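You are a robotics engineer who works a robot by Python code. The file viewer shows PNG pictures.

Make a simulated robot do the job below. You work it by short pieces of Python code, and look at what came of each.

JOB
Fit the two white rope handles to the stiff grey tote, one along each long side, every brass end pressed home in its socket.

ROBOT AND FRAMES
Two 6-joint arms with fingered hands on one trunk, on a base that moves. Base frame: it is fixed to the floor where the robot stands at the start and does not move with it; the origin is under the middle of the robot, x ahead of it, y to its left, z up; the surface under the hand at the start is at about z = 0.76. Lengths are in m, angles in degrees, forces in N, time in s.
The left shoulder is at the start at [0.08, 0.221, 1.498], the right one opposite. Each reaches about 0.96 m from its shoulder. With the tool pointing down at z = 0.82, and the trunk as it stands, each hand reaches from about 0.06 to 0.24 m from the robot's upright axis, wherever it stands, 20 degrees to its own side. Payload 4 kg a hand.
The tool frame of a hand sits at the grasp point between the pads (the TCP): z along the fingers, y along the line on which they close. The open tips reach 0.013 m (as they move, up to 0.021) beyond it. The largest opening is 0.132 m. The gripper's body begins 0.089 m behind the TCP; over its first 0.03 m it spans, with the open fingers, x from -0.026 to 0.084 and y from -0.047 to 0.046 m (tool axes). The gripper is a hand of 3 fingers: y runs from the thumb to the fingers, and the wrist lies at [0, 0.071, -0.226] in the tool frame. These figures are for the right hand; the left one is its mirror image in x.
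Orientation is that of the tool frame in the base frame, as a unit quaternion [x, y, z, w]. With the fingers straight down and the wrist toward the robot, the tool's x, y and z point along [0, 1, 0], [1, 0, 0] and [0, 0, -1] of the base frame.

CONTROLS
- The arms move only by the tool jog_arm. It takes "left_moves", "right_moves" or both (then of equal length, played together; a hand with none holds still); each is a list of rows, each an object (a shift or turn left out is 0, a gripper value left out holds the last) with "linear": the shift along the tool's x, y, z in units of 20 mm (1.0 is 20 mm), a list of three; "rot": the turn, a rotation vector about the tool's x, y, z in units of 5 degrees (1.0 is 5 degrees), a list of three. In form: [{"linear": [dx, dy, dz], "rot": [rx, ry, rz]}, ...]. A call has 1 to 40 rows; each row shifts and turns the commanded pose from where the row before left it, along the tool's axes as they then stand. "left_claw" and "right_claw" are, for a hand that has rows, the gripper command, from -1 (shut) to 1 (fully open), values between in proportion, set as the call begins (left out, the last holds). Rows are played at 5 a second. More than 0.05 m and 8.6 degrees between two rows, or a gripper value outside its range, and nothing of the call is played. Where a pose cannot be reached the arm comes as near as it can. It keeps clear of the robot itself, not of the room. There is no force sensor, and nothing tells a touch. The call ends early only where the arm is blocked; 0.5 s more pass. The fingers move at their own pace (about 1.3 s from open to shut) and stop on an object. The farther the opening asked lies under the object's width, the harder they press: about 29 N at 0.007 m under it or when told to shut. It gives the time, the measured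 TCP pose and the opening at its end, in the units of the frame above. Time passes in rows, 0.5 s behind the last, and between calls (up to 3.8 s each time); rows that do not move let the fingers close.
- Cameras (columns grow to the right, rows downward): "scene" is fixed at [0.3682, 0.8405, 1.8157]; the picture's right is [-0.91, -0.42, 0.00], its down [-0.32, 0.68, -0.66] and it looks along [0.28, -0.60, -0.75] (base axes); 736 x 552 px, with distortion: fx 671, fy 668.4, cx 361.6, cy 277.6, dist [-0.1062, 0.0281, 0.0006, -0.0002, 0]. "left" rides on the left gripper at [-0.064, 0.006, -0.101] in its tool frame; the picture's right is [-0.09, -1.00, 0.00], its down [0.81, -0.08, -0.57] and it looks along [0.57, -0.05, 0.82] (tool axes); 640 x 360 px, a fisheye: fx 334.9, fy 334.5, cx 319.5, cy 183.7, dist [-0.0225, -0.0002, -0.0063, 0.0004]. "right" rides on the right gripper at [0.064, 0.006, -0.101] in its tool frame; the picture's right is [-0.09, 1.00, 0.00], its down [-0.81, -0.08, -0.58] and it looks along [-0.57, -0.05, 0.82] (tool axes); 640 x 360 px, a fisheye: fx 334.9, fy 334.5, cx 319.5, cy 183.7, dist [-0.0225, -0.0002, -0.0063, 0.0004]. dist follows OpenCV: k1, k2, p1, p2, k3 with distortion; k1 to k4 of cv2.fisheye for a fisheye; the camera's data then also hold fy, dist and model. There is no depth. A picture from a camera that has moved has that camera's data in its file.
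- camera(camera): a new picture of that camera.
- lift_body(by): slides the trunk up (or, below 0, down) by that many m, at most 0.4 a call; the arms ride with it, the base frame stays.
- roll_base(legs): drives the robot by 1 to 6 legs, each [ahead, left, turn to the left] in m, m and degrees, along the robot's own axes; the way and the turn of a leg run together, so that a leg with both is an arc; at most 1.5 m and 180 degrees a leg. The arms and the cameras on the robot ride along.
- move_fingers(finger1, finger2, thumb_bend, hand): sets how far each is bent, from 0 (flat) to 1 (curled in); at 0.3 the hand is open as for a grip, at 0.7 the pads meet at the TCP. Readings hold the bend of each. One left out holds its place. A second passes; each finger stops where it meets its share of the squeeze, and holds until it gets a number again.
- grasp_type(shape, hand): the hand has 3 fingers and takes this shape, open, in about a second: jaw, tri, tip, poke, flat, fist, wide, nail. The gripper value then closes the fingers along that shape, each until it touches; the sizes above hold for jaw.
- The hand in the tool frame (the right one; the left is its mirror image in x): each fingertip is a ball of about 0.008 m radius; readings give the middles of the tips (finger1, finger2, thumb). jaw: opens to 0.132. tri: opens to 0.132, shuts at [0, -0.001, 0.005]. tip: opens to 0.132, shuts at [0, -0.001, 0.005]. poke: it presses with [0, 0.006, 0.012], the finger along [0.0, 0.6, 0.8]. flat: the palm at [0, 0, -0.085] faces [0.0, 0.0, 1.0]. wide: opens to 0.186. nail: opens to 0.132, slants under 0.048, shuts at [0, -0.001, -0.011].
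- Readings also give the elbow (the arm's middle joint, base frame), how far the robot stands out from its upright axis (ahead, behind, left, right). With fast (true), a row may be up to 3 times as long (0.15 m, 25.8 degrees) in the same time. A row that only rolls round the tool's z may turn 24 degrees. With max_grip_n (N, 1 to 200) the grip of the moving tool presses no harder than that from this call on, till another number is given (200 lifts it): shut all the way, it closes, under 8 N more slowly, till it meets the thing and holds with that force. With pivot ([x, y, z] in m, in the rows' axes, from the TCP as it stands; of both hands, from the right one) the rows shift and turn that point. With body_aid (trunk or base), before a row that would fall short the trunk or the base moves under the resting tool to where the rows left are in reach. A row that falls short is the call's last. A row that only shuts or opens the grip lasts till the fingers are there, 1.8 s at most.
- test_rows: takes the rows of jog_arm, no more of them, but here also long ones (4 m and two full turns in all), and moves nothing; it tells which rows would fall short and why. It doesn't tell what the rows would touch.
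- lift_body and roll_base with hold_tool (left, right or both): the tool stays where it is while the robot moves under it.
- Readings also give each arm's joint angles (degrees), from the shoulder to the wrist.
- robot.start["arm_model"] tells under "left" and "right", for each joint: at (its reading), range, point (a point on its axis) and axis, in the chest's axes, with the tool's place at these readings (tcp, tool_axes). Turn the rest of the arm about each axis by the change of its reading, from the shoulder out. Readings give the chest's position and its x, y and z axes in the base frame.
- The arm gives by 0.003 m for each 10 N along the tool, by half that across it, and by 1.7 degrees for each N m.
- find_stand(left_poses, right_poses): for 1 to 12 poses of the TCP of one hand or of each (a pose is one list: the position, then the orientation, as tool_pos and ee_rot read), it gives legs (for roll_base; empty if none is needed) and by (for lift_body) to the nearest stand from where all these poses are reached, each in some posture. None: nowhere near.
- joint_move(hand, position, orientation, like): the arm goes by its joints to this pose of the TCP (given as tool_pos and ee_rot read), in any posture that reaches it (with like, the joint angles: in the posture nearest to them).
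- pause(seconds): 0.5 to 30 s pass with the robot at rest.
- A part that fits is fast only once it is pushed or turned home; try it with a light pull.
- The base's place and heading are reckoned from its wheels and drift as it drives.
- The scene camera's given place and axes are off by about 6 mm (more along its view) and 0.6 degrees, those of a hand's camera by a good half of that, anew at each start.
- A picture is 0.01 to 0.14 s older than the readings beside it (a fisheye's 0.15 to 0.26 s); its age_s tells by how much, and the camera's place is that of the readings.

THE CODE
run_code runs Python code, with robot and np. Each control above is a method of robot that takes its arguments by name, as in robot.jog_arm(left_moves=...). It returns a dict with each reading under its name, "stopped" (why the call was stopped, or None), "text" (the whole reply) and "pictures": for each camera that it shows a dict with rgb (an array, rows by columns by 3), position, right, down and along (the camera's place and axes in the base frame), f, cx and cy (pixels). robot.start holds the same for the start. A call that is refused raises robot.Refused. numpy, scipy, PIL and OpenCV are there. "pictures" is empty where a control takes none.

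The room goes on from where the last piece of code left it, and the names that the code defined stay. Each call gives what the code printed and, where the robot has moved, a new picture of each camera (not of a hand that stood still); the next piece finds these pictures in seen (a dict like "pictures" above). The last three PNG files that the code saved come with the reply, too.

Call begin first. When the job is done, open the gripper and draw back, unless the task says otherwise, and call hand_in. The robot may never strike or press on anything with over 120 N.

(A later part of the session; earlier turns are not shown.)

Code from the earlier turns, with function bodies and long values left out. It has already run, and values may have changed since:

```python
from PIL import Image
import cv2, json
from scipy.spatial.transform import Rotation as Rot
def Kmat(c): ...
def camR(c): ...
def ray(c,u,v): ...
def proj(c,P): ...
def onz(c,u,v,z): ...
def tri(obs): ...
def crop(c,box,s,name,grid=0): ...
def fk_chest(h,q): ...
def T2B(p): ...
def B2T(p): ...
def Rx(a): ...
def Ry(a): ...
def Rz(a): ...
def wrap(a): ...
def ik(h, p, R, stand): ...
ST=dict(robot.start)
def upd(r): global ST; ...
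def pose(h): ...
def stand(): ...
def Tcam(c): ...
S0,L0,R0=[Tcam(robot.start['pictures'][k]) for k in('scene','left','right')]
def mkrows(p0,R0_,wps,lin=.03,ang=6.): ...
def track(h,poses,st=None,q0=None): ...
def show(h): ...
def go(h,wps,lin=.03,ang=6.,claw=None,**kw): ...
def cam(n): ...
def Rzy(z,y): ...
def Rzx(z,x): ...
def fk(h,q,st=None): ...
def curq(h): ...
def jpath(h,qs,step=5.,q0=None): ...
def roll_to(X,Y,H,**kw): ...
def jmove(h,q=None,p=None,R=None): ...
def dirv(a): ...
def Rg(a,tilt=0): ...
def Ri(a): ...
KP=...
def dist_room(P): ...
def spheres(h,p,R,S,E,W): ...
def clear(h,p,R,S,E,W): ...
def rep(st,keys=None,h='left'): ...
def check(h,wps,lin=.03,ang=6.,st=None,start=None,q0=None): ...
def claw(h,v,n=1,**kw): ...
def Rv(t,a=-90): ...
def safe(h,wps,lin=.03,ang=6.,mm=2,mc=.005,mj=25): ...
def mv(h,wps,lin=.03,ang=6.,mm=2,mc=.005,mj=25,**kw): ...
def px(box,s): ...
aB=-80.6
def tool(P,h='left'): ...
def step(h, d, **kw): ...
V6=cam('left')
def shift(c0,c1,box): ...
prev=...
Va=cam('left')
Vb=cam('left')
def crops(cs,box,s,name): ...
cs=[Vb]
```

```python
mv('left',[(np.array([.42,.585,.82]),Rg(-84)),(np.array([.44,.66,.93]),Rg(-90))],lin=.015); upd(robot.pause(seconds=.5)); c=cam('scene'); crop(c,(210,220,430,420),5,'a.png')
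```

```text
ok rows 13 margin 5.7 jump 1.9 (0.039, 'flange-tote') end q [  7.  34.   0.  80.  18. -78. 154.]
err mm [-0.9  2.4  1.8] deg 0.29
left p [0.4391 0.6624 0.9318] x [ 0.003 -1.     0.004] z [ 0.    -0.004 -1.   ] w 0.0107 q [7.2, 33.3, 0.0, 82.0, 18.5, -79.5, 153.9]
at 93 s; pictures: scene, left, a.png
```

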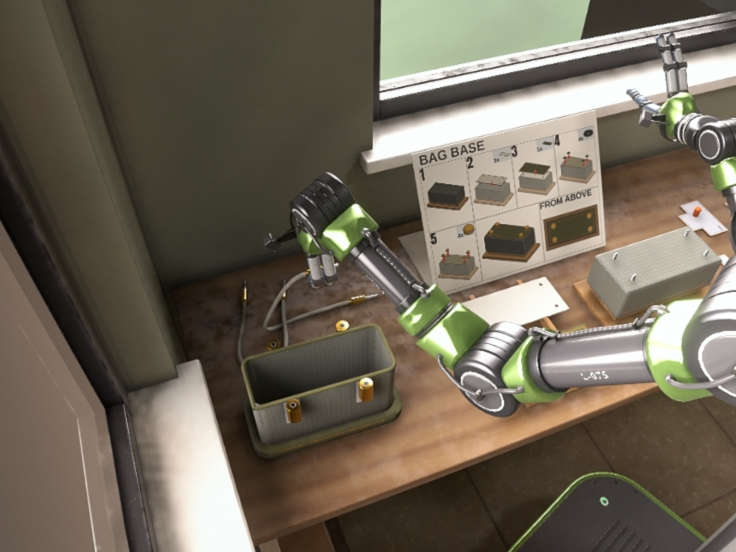

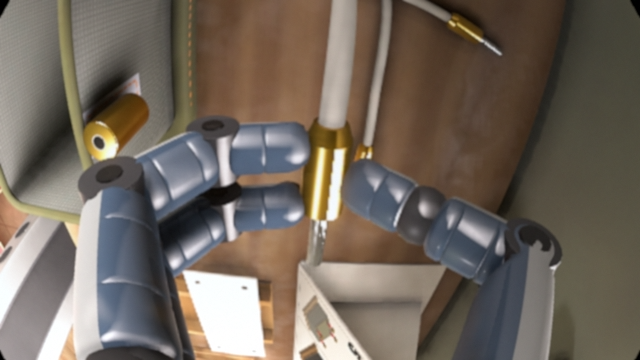

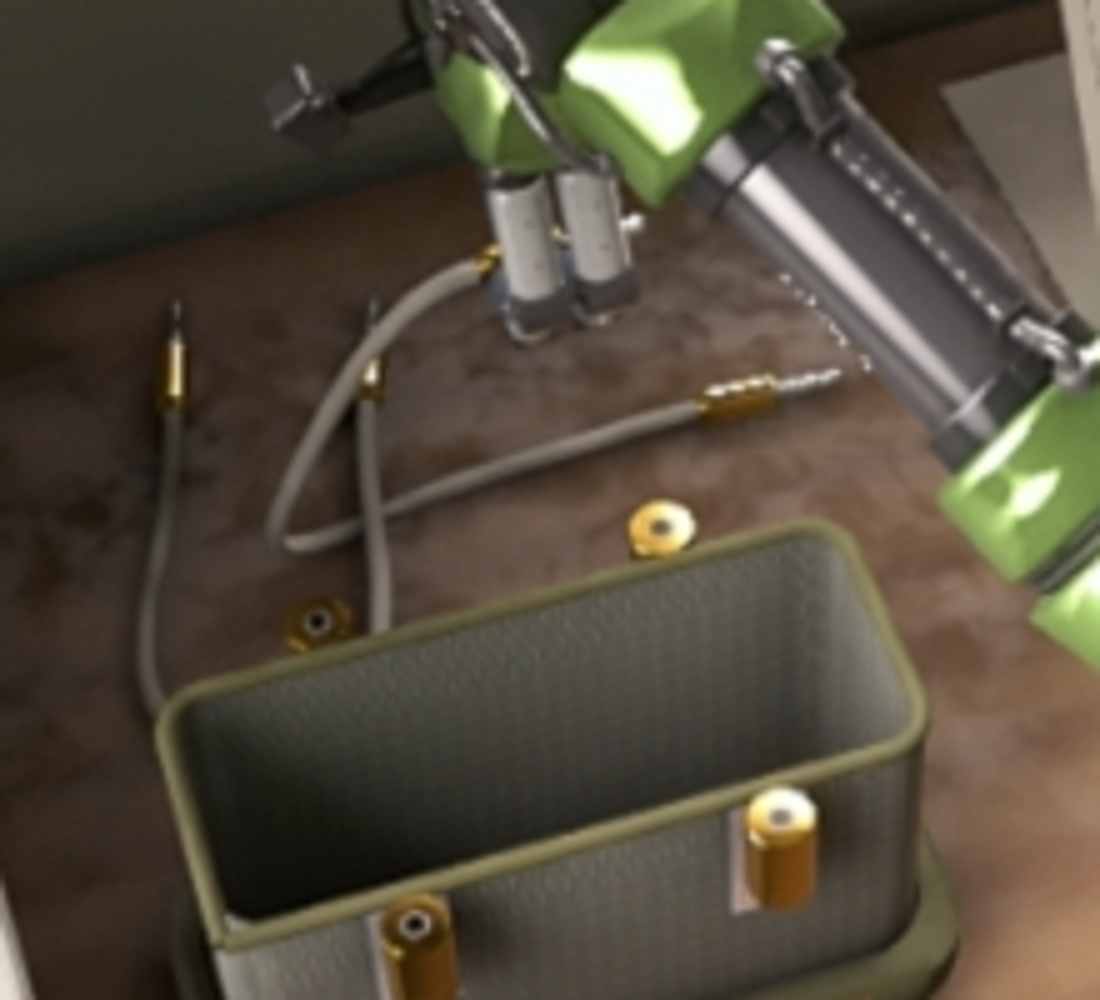

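```python
mv('left',[(np.array([.45,.72,1.0]),Rg(-90))],lin=.015); c1=cam('scene')
upd(robot.lift_body(by=.06)); show('left'); c2=cam('scene'); crops([c1,c2],(210,180,390,400),4.2,'a.png')
```

```text
ok rows 6 margin 18.7 jump 2.3 (0.107, 'cam-side') end q [ 11.  44.   0.  74.  21. -83. 151.]
err mm [-1.2 -2.4  0.2] deg 0.29
left p [0.4488 0.7176 1.0002] x [ 0.003 -1.    -0.003] z [ 0.003  0.003 -1.   ] w 0.0107 q [11.4, 43.0, 0.0, 76.9, 20.5, -84.8, 151.6]
left p [0.4485 0.7193 1.0593] x [ 0.003 -1.    -0.003] z [ 0.003  0.003 -1.   ] w 0.0101 q [11.4, 42.9, 0.0, 77.0, 20.5, -84.8, 151.6]
at 97 s; pictures: scene, right, left, a.png
```

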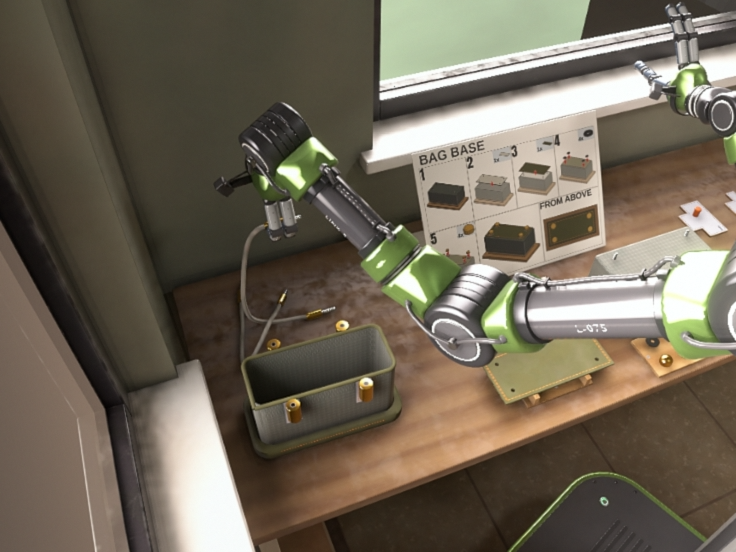

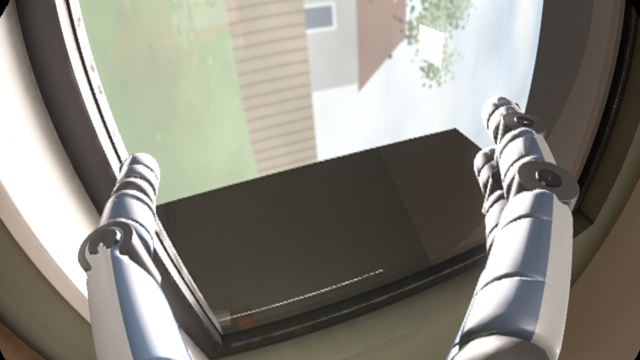

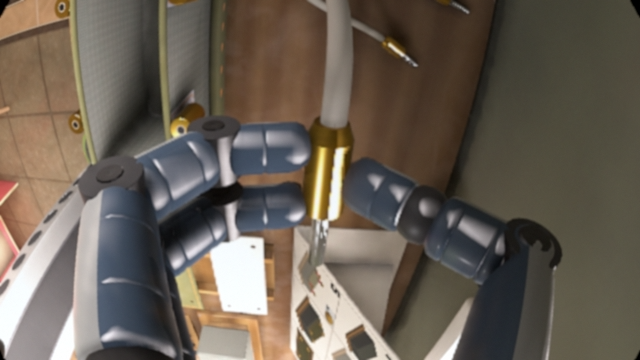

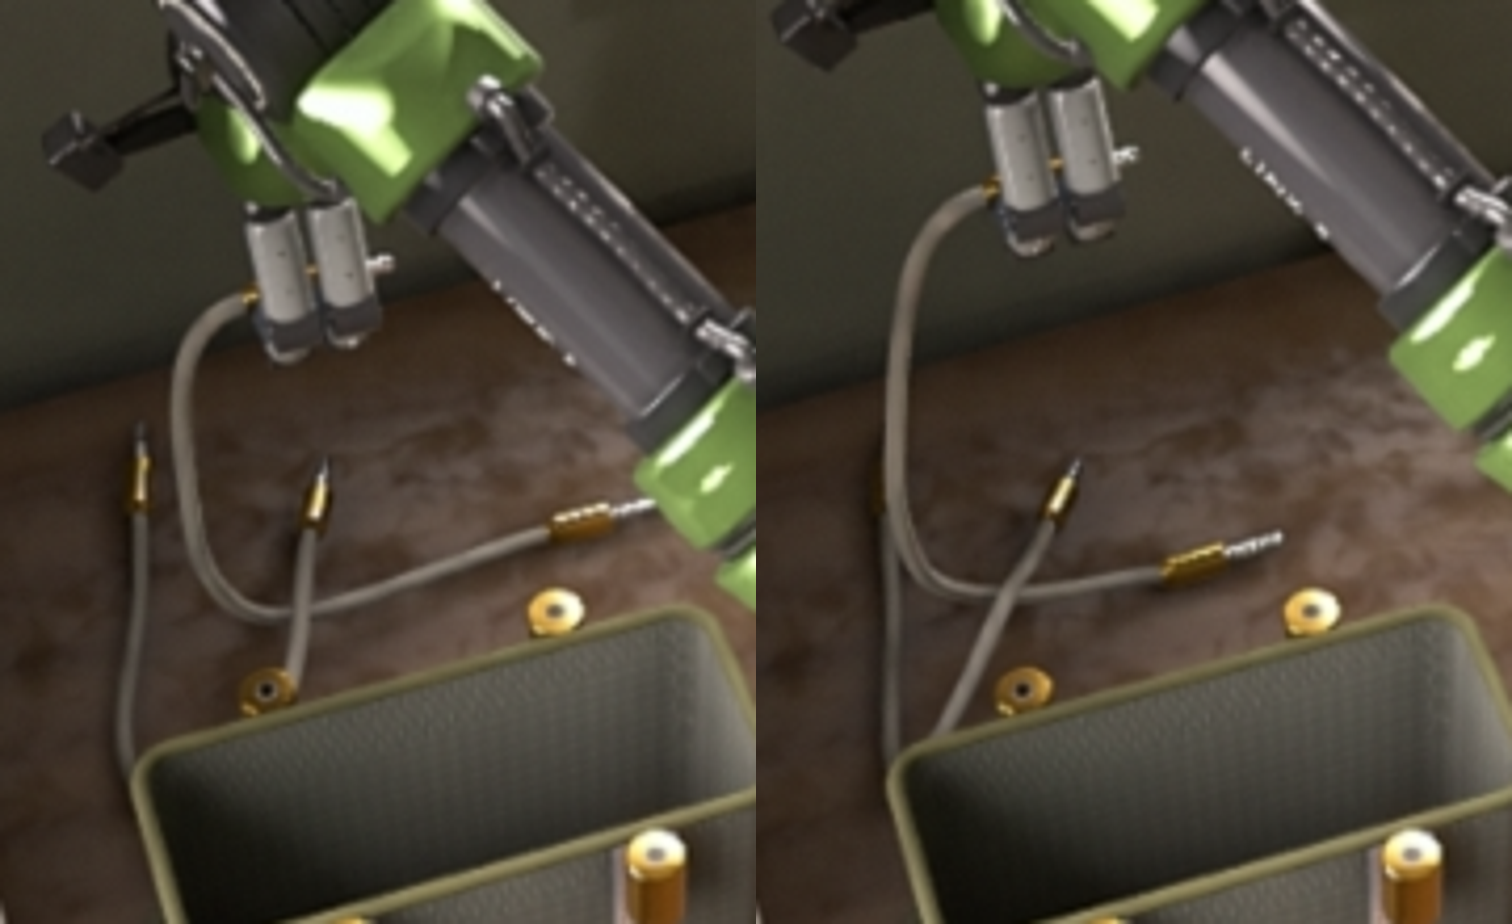

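```python
upd(robot.lift_body(by=.05)); c1=cam('scene')
upd(robot.lift_body(by=.05)); show('left'); c2=cam('scene'); crops([c1,c2],(200,160,380,380),4.2,'a.png')
```

```text
left p [0.4491 0.7189 1.1591] x [ 0.003 -1.    -0.003] z [ 0.003  0.003 -1.   ] w 0.0101 q [11.4, 43.0, 0.0, 77.1, 20.5, -85.0, 151.6]
at 101 s; pictures: scene, right, left, a.png
```

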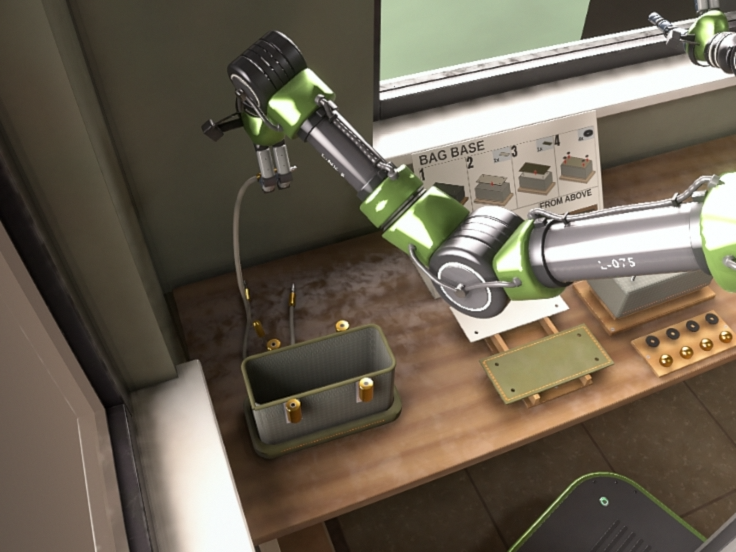

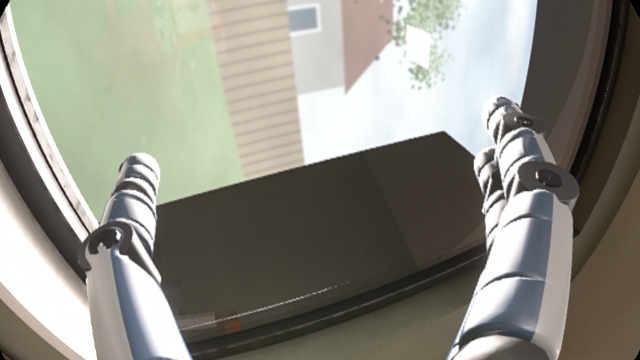

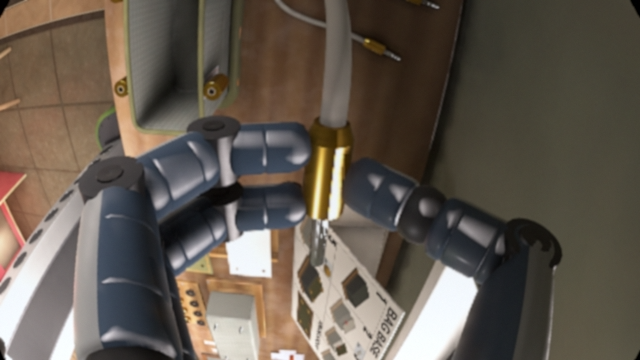

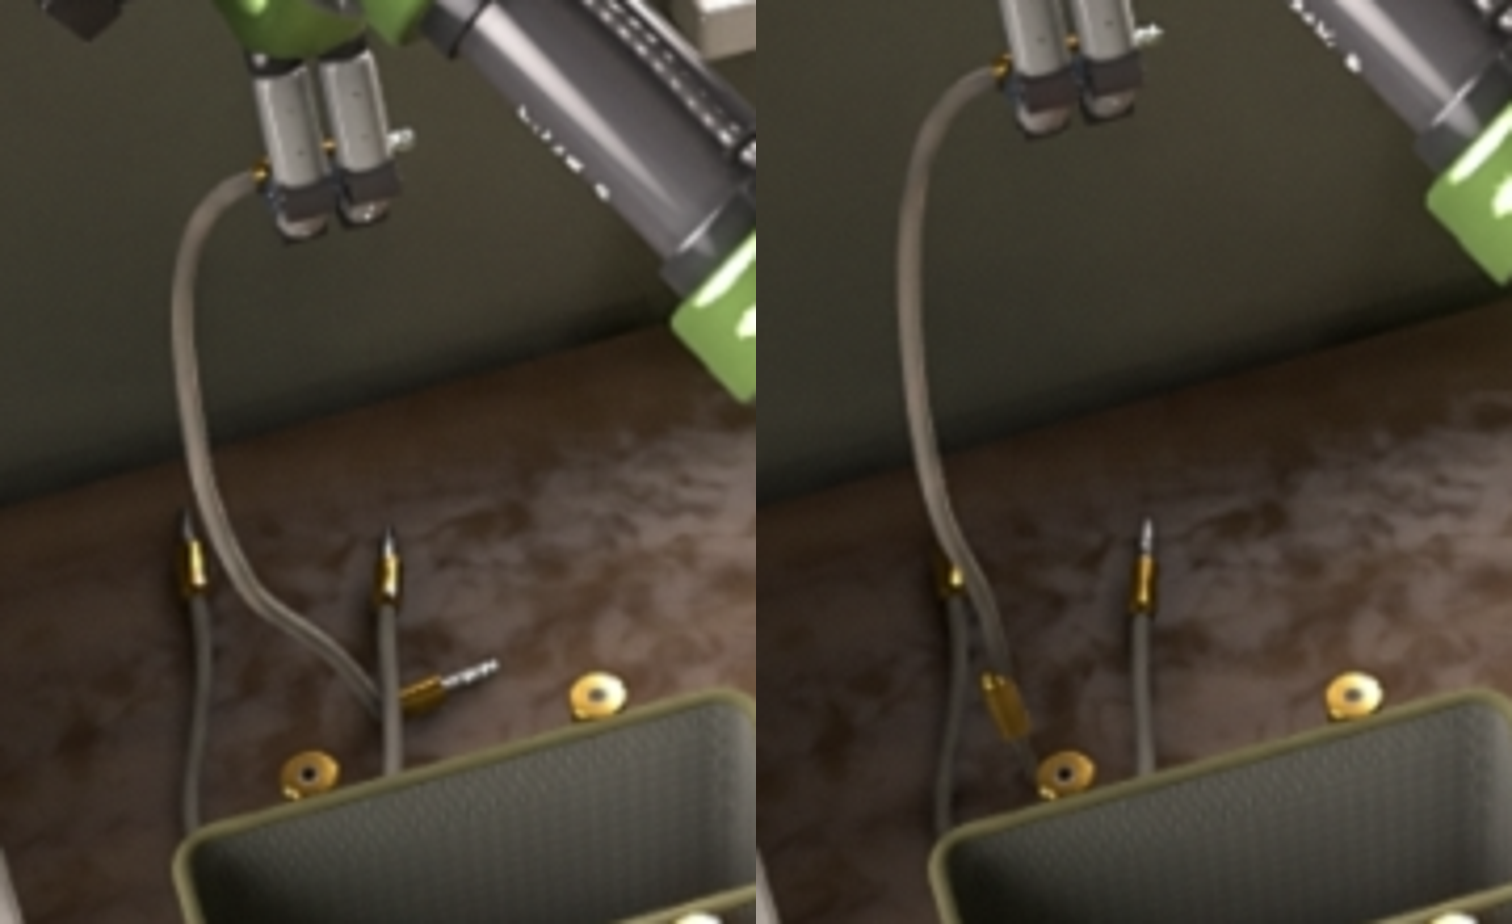

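```python
upd(robot.lift_body(by=.07)); show('left'); print(stand())
print('green plate',[onz(S0,*p,.79) for p in [(481,360),(507,404)]],'white',[onz(S0,*p,.79) for p in [(450,307),(471,342)]])
w=[(np.array([.44,.50,1.23]),Rg(-100)),
   (np.array([.40,.51,1.23]),Rg(-140)@Rx(0)),
   (np.array([.38,.52,1.23]),Rg(-180)@Rx(0)),
   (np.array([.36,.54,1.23]),Rg(-225)@Rx(-30)),
   (np.array([.33,.55,1.23]),Rg(-260)@Rx(-60))]
for i in range(1,6): check('left',w[:i]); print(w[i-1][1][:,2])
```

```text
left p [0.4491 0.7199 1.2296] x [ 0.003 -1.    -0.003] z [ 0.003  0.003 -1.   ] w 0.0101 q [11.4, 43.0, 0.0, 77.0, 20.5, -84.9, 151.6]
(np.float64(-0.12182318541878244), np.float64(0.15578398985268335), np.float64(21.8), 1.5661)
green plate [array([0.245 , 0.4093, 0.79  ]), array([0.1452, 0.4088, 0.79  ])] white [array([0.3786, 0.4091, 0.79  ]), array([0.2882, 0.4083, 0.79  ])]
left 8 rows; unreach 0 min margin 10.1 max jump 3.8 end q [ -8.  31.   0.  98.  15. -92. 162.] clear (0.135, 'cam-side')
[ 0.  0. -1.]
left 15 rows; unreach 0 min margin 6.6 max jump 4.9 end q [  -2.   31.    0.   98.   40. -108.  130.] clear (0.135, 'cam-side')
[ 0.  0. -1.]
left 22 rows; unreach 0 min margin -14.9 max jump 4.9 end q [  -0.   36.    0.   90.   51. -130.  102.] clear (0.135, 'cam-side')
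[ 0.  0. -1.]
left 31 rows; unreach 0 min margin -28.6 max jump 8.6 end q [  -8.   26.    0.  109.    9. -143.   38.] clear (0.135, 'cam-side')
[ 0.3536  0.3536 -0.866 ]
left 39 rows; unreach 0 min margin -28.6 max jump 8.6 end q [   2.    3.    0.  131.    5. -115.  -11.] clear (0.135, 'cam-side')
[ 0.8529  0.1504 -0.5   ]
at 105 s; pictures: scene, right, left
```

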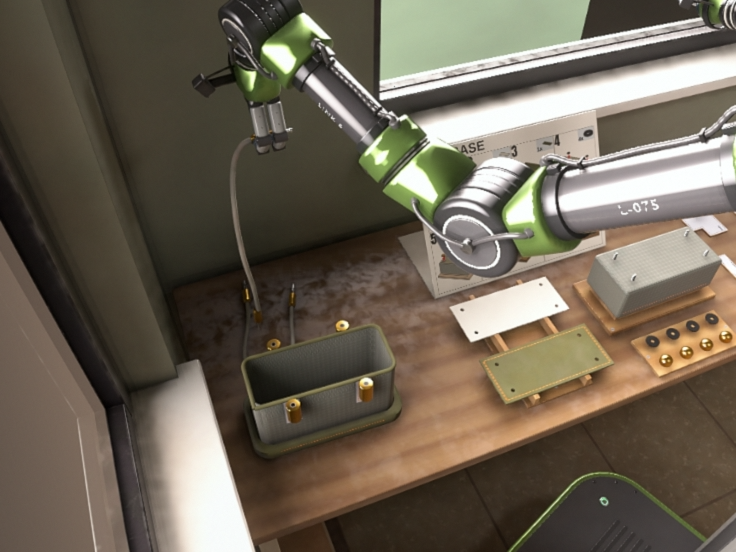

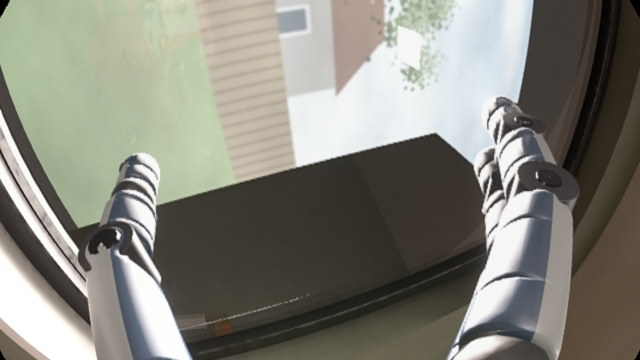

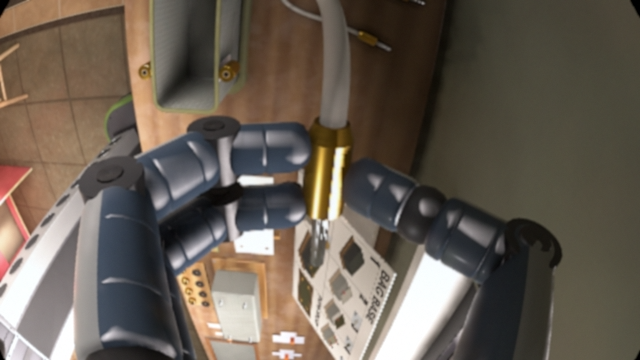

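```python
from scipy.optimize import least_squares
def solve_w(h,p,wr,q0,st=None):
    def mk(x): return np.array([x[0],x[1],0,x[2],*wr],float)
    s=least_squares(lambda x:(fk(h,mk(x),st)[0]-p)*1000,[q0[0],q0[1],q0[3]]); return mk(s.x)
def wpath(h,targets,lin=.02,ang=5.):
    q=curq(h); p=pose(h)[0]; out=[]
    for p1,w1 in targets:
        p1=np.array(p1,float);w1=np.array(w1,float);w0=q[4:].copy();p0=p.copy()
        n=max(1,int(np.ceil(max(np.linalg.norm(p1-p0)/lin,np.abs(w1-w0).max()/ang))))
        for i in range(1,n+1):
            p=p0+(p1-p0)*i/n; q=solve_w(h,p,w0+(w1-w0)*i/n,q); out.append(fk(h,q)[:2])
    return out
w=wpath('left',[([.44,.51,1.23],[15,-88,150]),([.41,.52,1.23],[0,-90,75]),([.42,.55,1.23],[-15,-88,-5])])
for p,R in w[::5]+[w[-1]]: print(p,'exit',-R[:,0],'z',R[:,2])
safe('left',w,.03,8)
```

```text
[0.4483 0.7008 1.2296] exit [0.0237 0.9993 0.0284] z [ 0.0249  0.0278 -0.9994]
[0.4441 0.6054 1.2298] exit [0.1601 0.9803 0.1158] z [ 0.0877  0.1028 -0.9909]
[0.44 0.51 1.23] exit [0.3083 0.9358 0.1707] z [ 0.119   0.1401 -0.983 ]
[0.43   0.5133 1.23  ] exit [0.57   0.6637 0.4844] z [ 0.2406  0.429  -0.8708]
[0.42   0.5167 1.23  ] exit [0.7301 0.2485 0.6365] z [ 0.393   0.6094 -0.6887]
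[0.41 0.52 1.23] exit [ 0.7757 -0.2003  0.5984] z [ 0.555   0.668  -0.4958]
[0.4131 0.5294 1.23  ] exit [ 0.7071 -0.5774  0.4082] z [ 0.7047  0.6241 -0.3378]
[0.4163 0.5387 1.23  ] exit [ 0.5459 -0.8294  0.1184] z [ 0.8253  0.508  -0.247 ]
[0.4194 0.5481 1.23  ] exit [ 0.3123 -0.9279 -0.2036] z [ 0.9039  0.3562 -0.237 ]
[0.42 0.55 1.23] exit [ 0.2588 -0.9286 -0.2659] z [ 0.9136  0.3248 -0.2449]
ok rows 42 margin 20.8 jump 5.0 (0.129, 'cam-side') end q [-10.   4.   0. 119. -15. -88.  -5.]
at 105 s; pictures: none, as the robot has not moved
```

```python
mv('left',w[:11],.03,8); mv('left',w[11:],.03,8); upd(robot.pause(seconds=1.5))
```

```text
ok rows 11 margin 20.8 jump 4.0 (0.129, 'cam-side') end q [ -9.  27.   0. 104.  15. -88. 150.]
err mm [-0.4 -2.2  1.4] deg 0.09
left p [0.4396 0.5078 1.2314] x [-0.308 -0.936 -0.172] z [ 0.119  0.142 -0.983] w 0.0102 q [-8.6, 26.5, 0.0, 105.2, 14.8, -88.8, 150.1]
ok rows 31 margin 25.1 jump 5.1 (0.19, 'cam-wall') end q [-10.   4.   0. 119. -15. -88.  -5.]
err mm [ 0.2 -0.6 -2. ] deg 0.23
left p [0.4202 0.5494 1.228 ] x [-0.258  0.928  0.27 ] z [ 0.913  0.326 -0.245] w 0.01 q [-10.1, 3.7, 0.0, 119.5, -15.1, -87.7, -5.3]
at 118 s; pictures: scene, left
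```

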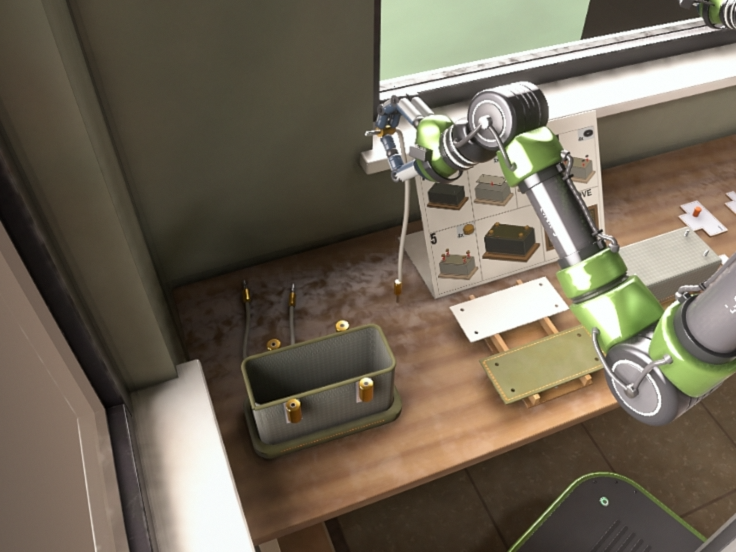

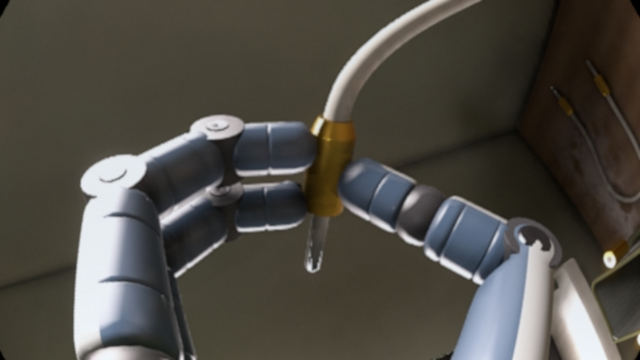

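```python
Sc=Tcam(seen['scene']); o,d=ray(Sc,398,301); print('tip if X=.435',o+d*(.435-o[0])/d[0])
def camT(h):
    c=robot.start['pictures'][h]; Rt=Rot.from_quat(robot.start[h+'_ee_rot']).as_matrix()
    return np.array([.064*(1 if h=='right' else -1),.006,-.101]),Rt.T@camR(c)
def viewpose(h,cp,tg,roll=0,uv=(320,60)):
    t,Rc=camT(h); c=dict(robot.start['pictures'][h]); c.update(position=np.zeros(3),right=Rc[:,0],down=Rc[:,1],along=Rc[:,2])
    dt=ray(c,*uv)[1]; dw=np.array(tg,float)-cp; dw/=np.linalg.norm(dw)
    A=Rzy(dt,-Rc[:,1]); Bm=Rzy(dw,[0,0,1])@Rz(roll); R=Bm@A.T
    return np.array(cp)-R@t,R
def best(h,p,R,st,branch=-1):
    s=[x for x in ik(h,np.array(p,float),R,st) if (branch==0 or np.sign(x[0][5])==branch)]
    if not s: return -99,None,(-1,'')
    b=max(s,key=lambda x:x[1]); return b[1],b[0],clear(h,np.array(p,float),R,*b[2:5])
LK=[([.207,.652,.93],Ri(15)),([.207,.652,1.0],Ri(15)),([.209,.772,.93],Ri(25)),([.17,.49,.76],Rg(-100)),([.17,.49,.95],Rg(-100)),([.165,.64,.93],Ri(15))]
RK=[viewpose('right',np.array([.27,.42,1.02]),[.207,.66,.915],ro) for ro in (-60,-30,0,30,60)]
for k in RK: print(k[0],k[1][:,2])
res=[]
for X in (-.35,-.3,-.25,-.2):
  for Y in (.1,.2,.3,.4):
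    for H in (0,15,30):
      for Zc in (1.28,1.35,1.42):
        st=(X,Y,H,Zc); l=[best('left',*k,st) for k in LK]; r=[best('right',*k,st) for k in RK]
        ml=min(min(x[0],x[2][0]*1000) for x in l); i=int(np.argmax([min(x[0],x[2][0]*1000) for x in r]))
        res.append((round(min(ml,r[i][0]),1),st,[round(x[0]) for x in l],i,round(r[i][0]),r[i][2]))
res.sort(key=lambda x:-x[0]); [print(x) for x in res[:8]];
```

```text
tip if X=.435 [0.435  0.4955 0.781 ]
[0.2773 0.5223 0.9583] [-0.44    0.8575 -0.2665]
[0.2652 0.5135 0.9454] [-0.363   0.9131 -0.1858]
[0.2473 0.5068 0.9407] [-0.2497  0.9556 -0.1567]
[0.2284 0.5038 0.9453] [-0.1302  0.9737 -0.1869]
[0.2135 0.5055 0.9582] [-0.0366  0.9626 -0.2684]
(np.float64(24.2), (-0.25, 0.1, 15, 1.42), [31, 31, 36, 39, 24, 26], 4, 25, (0.094, 'wrist-plates'))
(np.float64(24.1), (-0.2, 0.1, 30, 1.42), [32, 32, 37, 38, 24, 28], 4, 42, (0.085, 'fore-bag'))
(np.float64(22.2), (-0.25, 0.1, 30, 1.42), [38, 38, 30, 36, 22, 34], 4, 37, (0.09, 'fore-bag'))
(np.float64(19.5), (-0.2, 0.1, 30, 1.35), [32, 32, 37, 32, 19, 28], 4, 46, (0.056, 'fore-bag'))
(np.float64(19.3), (-0.25, 0.1, 15, 1.35), [31, 31, 36, 33, 19, 26], 4, 39, (0.076, 'fore-bag'))
(np.float64(18.9), (-0.2, 0.1, 15, 1.42), [24, 24, 30, 43, 24, 19], 4, 39, (0.091, 'fore-bag'))
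(np.float64(18.2), (-0.25, 0.1, 30, 1.35), [38, 38, 43, 30, 18, 34], 4, 41, (0.064, 'fore-bag'))
(np.float64(18.1), (-0.3, 0.1, 15, 1.35), [37, 37, 42, 30, 18, 33], 4, 33, (0.089, 'fore-bag'))
at 118 s; pictures: none, as the robot has not moved
```

```python
p,R=pose('left'); mv('left',[(p+[-.01,.03,.025],R)],lin=.01)
roll_to(-.26,.115,stand()[2]); upd(robot.pause(seconds=1.5)); show('left')
```

```text
ok rows 5 margin 23.9 jump 1.0 (0.29, 'cam-wall') end q [ -6.   6.   0. 121. -13. -91. -10.]
err mm [0.4 0.5 0.7] deg 0.0
left p [0.4107 0.5797 1.2537] x [-0.258  0.927  0.271] z [ 0.912  0.326 -0.248] w 0.0 q [-5.4, 5.2, 0.0, 122.4, -12.2, -91.1, -10.0]
[-0.256  0.115 21.9    1.567]
left p [0.271  0.5418 1.2548] x [-0.266  0.925  0.27 ] z [ 0.91   0.333 -0.246] w 0.0 q [-5.4, 5.2, 0.0, 122.4, -12.2, -91.1, -10.0]
at 128 s; pictures: scene, right, left
```

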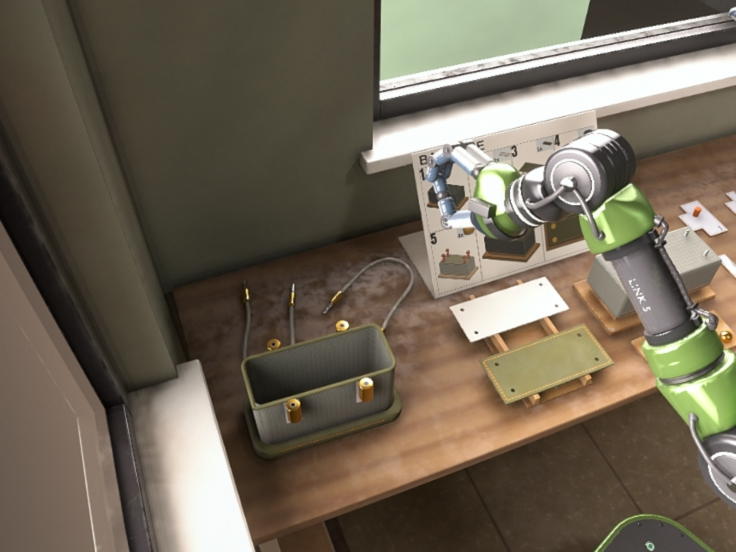

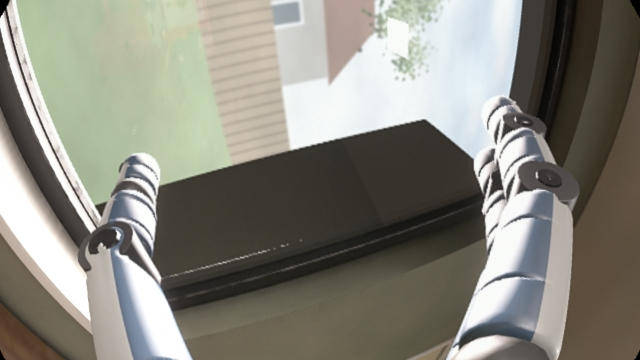

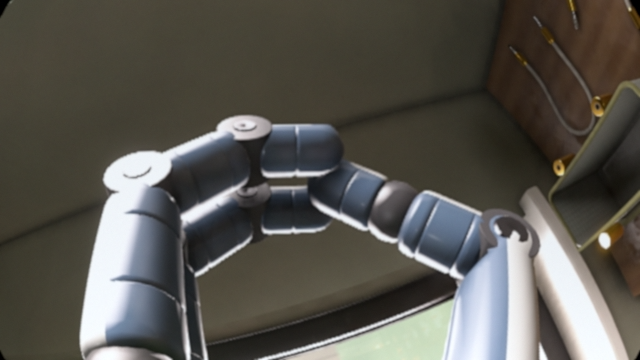

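```python
claw('left',.2,max_grip_n=6)
w=wpath('left',[([.30,.55,1.15],[0,-75,75]),([.34,.56,1.05],[-5,-55,150])]); mv('left',w,.03,8)
roll_to(-.14,.13,stand()[2])
upd(robot.lift_body(by=-.21,hold_tool='left'))
mv('left',[(np.array([.44,.57,.96]),Rv(35,-95))]); upd(robot.pause(seconds=.5)); V1=cam('left'); crop(V1,(80,0,560,360),3,'a.png',20)
```

```text
0.2 w 0.0778 [[-0.012, 0.0463, 0.0048], [0.0129, 0.0468, 0.0053], [0.0004, -0.0478, 0.0038]] [0.46, 0.46, 0.47]
ok rows 32 margin 22.0 jump 5.1 (0.224, 'palm-tote') end q [ -8.  27.   0.  71.  -5. -55. 150.]
err mm [ 0.3 -0.4 -1.1] deg 0.11
left p [0.3403 0.5596 1.0489] x [-0.155 -0.898 -0.413] z [ 0.006  0.417 -0.909] w 0.0779 q [-8.7, 26.6, 0.0, 71.6, -5.0, -55.6, 149.9]
[-0.14   0.129 22.2    1.567]
ok rows 4 margin 19.8 jump 5.2 (0.116, 'palm-bsill') end q [-13.  24.   0.  91. -17. -66. 152.]
err mm [ 0.1  1.4 -2.1] deg 0.31
left p [0.4401 0.5714 0.9579] x [-0.076 -0.817 -0.572] z [ 0.051  0.569 -0.82 ] w 0.0779 q [-12.7, 23.8, 0.0, 91.9, -16.6, -67.2, 151.9]
at 146 s; pictures: scene, right, left, a.png
```

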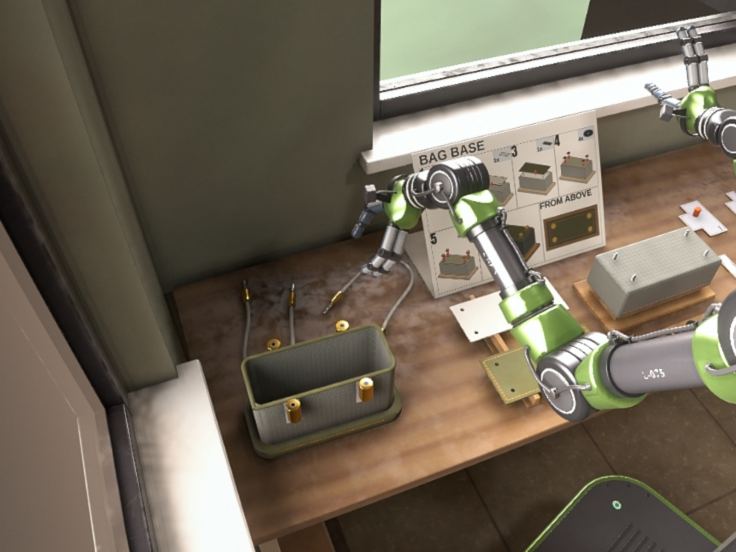

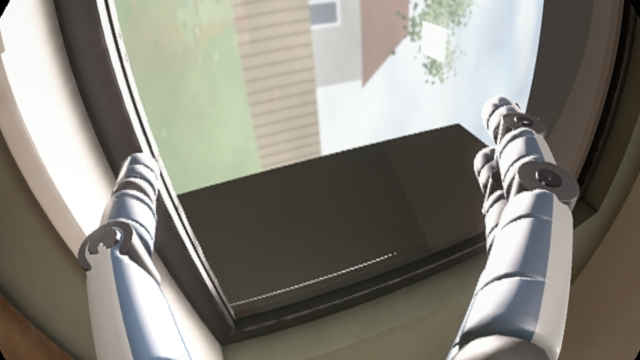

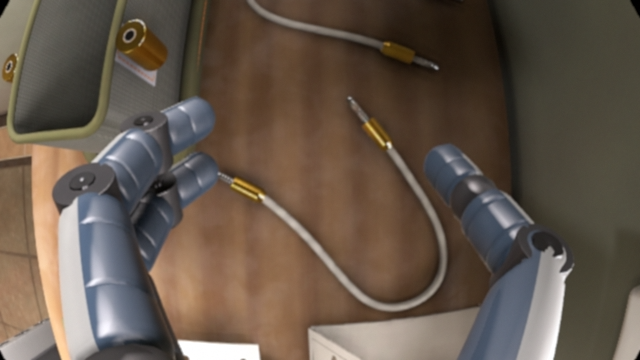

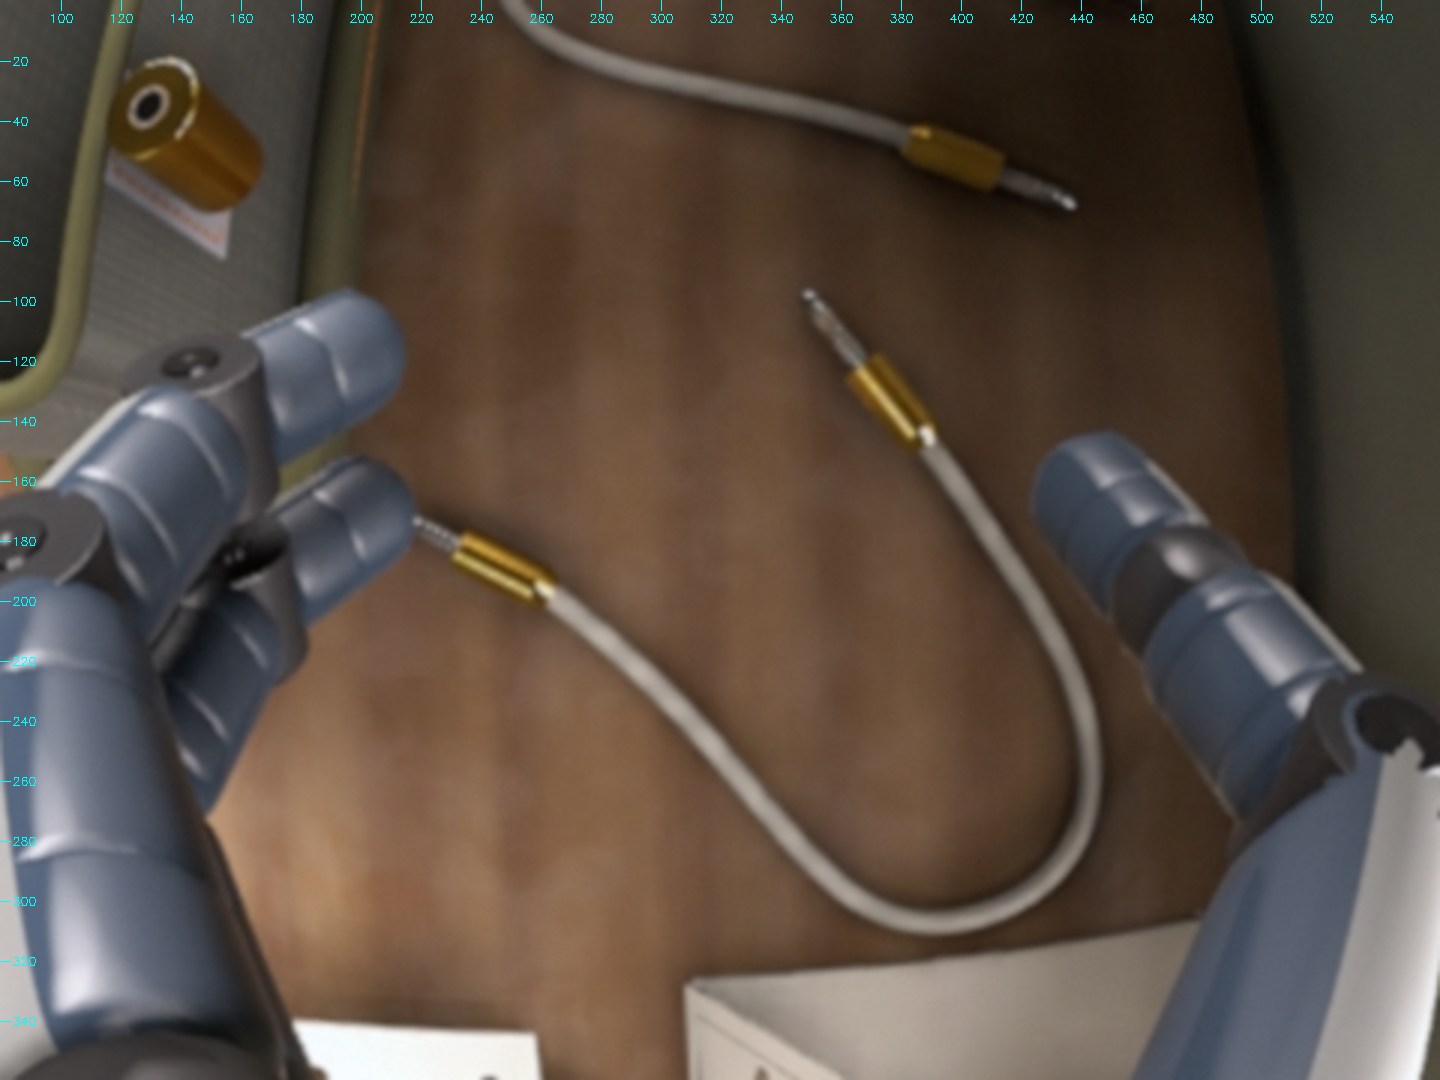

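```python
f=px((80,0),3)
E1=dict(Ba=[(552,595),(459,547),(385,507)],Bb=[(928,446),(866,366),(808,292)],A2=[(908,138),(1001,175),(1076,205)])
for k,v in E1.items():
    P=[onz(V1,*f(*p),.767) for p in v]; d=P[2]-P[0]; print(k,P,np.degrees(np.arctan2(d[1],d[0])))
print('FR',onz(V1,*f(149,106),.905),'NR',onz(V1,8,67,.905))
KP['Ba']=([.372,.555,.759],Rg(148)); KP['Ba_hi']=([.372,.555,.85],Rg(148)); KP['Bb']=([.49,.615,.759],Rg(118))
for st in [(-.14,.13,22,1.36),(-.14,.13,22,1.45),(-.1,.13,22,1.5),(-.1,.15,22,1.55)]: rep(st,['Ba','Ba_hi','Bb','NR','NL'])
```

```text
Ba [array([0.3975, 0.5523, 0.767 ]), array([0.3681, 0.5677, 0.767 ]), array([0.3438, 0.5807, 0.767 ])] 152.13060845813473
Bb [array([0.517 , 0.5979, 0.767 ]), array([0.4973, 0.6236, 0.767 ]), array([0.4793, 0.6477, 0.767 ])] 127.10987956121008
A2 [array([0.5155, 0.704 , 0.767 ]), array([0.5479, 0.6925, 0.767 ]), array([0.5753, 0.6837, 0.767 ])] -18.775788601617233
FR [0.3262 0.6593 0.905 ] NR [0.1975 0.6615 0.905 ]
[-0.14  0.13 22.    1.36]
   NL [([47, -3, 90, 91, -74, -3], 41)] (0.068, 'palm-tote')
   NR [([37, -19, 105, 92, -64, -5], 42), ([37, -19, 105, -88, 64, 175], -3)] (0.07, 'palm-tote')
   Ba [([2, 48, 22, 22, -104, 32], 7), ([2, 48, 22, -158, 104, -148], 6)] (0.013, 'palm-tote')
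   Ba_hi [] (0.045, 'palm-tote')
   Bb [] None
[-0.14  0.13 22.    1.45]
   NL [([47, 2, 69, 95, -75, -20], 40), ([47, 2, 69, -85, 75, 160], 12)] (0.068, 'palm-tote')
   NR [([37, -15, 86, 99, -66, -21], 49), ([37, -15, 86, -81, 66, 159], 13)] (0.07, 'palm-tote')
   Ba [] None
   Ba_hi [([2, 48, 23, 22, -104, 33], 8), ([2, 48, 23, -158, 104, -147], 6)] (0.045, 'palm-tote')
   Bb [] None
[-0.1   0.13 22.    1.5 ]
   NL [([53, 5, 56, 95, -81, -30], 34), ([53, 5, 56, -85, 81, 150], 22)] (0.068, 'palm-tote')
   NR [([45, -13, 75, 99, -75, -30], 40), ([45, -13, 75, -81, 75, 150], 22)] (0.07, 'palm-tote')
   Ba [] None
   Ba_hi [([4, 41, 26, 21, -102, 30], 11), ([4, 41, 26, -159, 102, -150], 5)] (0.045, 'palm-tote')
   Bb [] None
[-0.1   0.15 22.    1.55]
   NL [([52, 10, 38, 97, -82, -43], 23), ([52, 10, 38, -83, 82, 137], 23)] (0.068, 'palm-tote')
   NR [([43, -10, 61, 103, -75, -41], 40), ([43, -10, 61, -77, 75, 139], 33)] (0.07, 'palm-tote')
   Ba [] None
   Ba_hi [] None
   Bb [] None
at 146 s; pictures: none, as the robot has not moved
```

```python
roll_to(-.105,.13,stand()[2])
claw('left',-.55)
Ba=np.array([.3815,.5607,.767]); aB=152.1; RgB=Rg(aB,-4)
for z in (.759,.80,.83): print(best('left',[Ba[0],Ba[1],z],RgB,stand()))
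qa=best('left',[Ba[0],Ba[1],.80],RgB,stand())[1]
w=wpath('left',[([.42,.55,.93],[0,-85,100]),([.39,.555,.87],[18,-105,40])])+[(np.array([Ba[0],Ba[1],.80]),RgB)]
print(np.array([x[1][:,2] for x in w[::4]])); safe('left',w,.02,6)
```

```text
[-0.102  0.129 21.7    1.358]
-0.55 w 0.0298 [[-0.0115, 0.0224, -0.0116], [0.0116, 0.022, -0.0116], [0.0007, -0.0208, -0.0132]] [0.67, 0.67, 0.48]
(np.float64(2.9657802337809045), array([   3.7033,   33.2239,    0.    ,   49.9883,   22.3919, -112.0342,   39.8002]), (0.018, 'palm-tote'))
(np.float64(-4.308256066707102), array([   3.7033,   31.7933,    0.    ,   59.326 ,   23.8878, -119.3083,   43.2455]), (0.021, 'palm-tote'))
(np.float64(-9.01282611093157), array([   3.7033,   31.5436,    0.    ,   64.7464,   25.2134, -124.0128,   45.7688]), (0.035, 'palm-tote'))
[[ 0.0414  0.5867 -0.8088]
 [ 0.0523  0.6477 -0.7602]
 [ 0.129   0.6799 -0.722 ]
 [ 0.2381  0.6649 -0.708 ]
 [ 0.3556  0.5881 -0.7265]
 [ 0.4648  0.445  -0.7656]]
NOT OK rows 29 margin -4.3 jump 9.8 (0.021, 'palm-tote') end q [   4.   32.    0.   59.   24. -119.   43.]
at 150 s; pictures: scene, right, left
```

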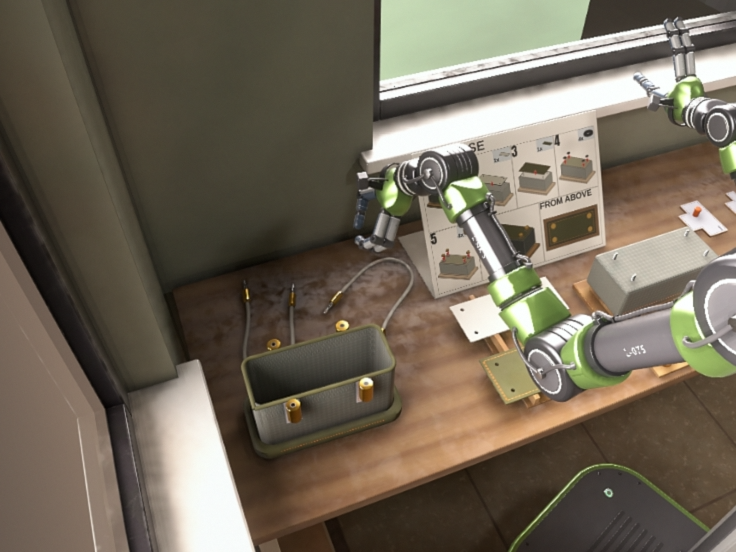

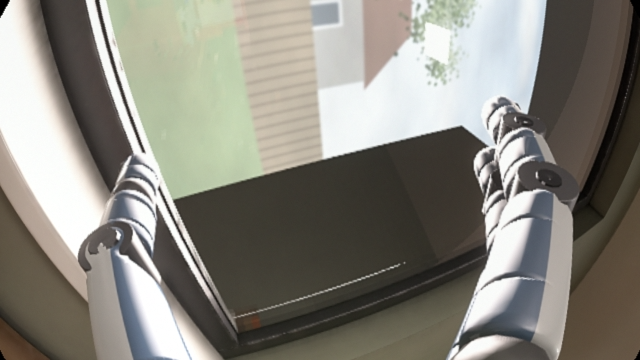

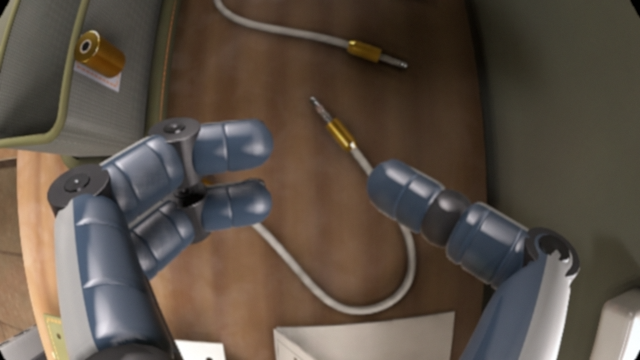

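```python
upd(robot.lift_body(by=.05))
for z in (.759,.79,.80): print(best('left',[Ba[0],Ba[1],z],RgB,stand()))
w=wpath('left',[([.42,.55,.95],[0,-80,100]),([.39,.555,.86],[18,-103,42])])+[(np.array([Ba[0],Ba[1],.792]),RgB)]
mv('left',w,.02,6); upd(robot.pause(seconds=.5)); V2=cam('left'); crop(V2,(170,40,470,280),4.5,'a.png',20)
```

```text
(np.float64(14.684752769629412), array([   3.7033,   38.2793,    0.    ,   32.3278,   21.0339, -100.3152,   34.9531]), (0.018, 'palm-tote'))
(np.float64(6.701714804710548), array([   3.7033,   34.4553,    0.    ,   44.7249,   21.8343, -108.2983,   38.1836]), (0.019, 'palm-tote'))
(np.float64(4.595976948443862), array([   3.7033,   33.7191,    0.    ,   47.7317,   22.1329, -110.404 ,   39.0844]), (0.021, 'palm-tote'))
ok rows 28 margin 5.2 jump 12.6 (0.019, 'palm-tote') end q [   4.   34.    0.   45.   22. -109.   38.]
err mm [ 0.6  0.1 -0.7] deg 0.28
left p [0.3821 0.5608 0.7913] x [-0.884  0.468 -0.004] z [ 0.037  0.062 -0.997] w 0.0291 q [3.1, 33.8, 0.0, 46.6, 21.9, -108.9, 38.7]
at 158 s; pictures: scene, right, left, a.png
```

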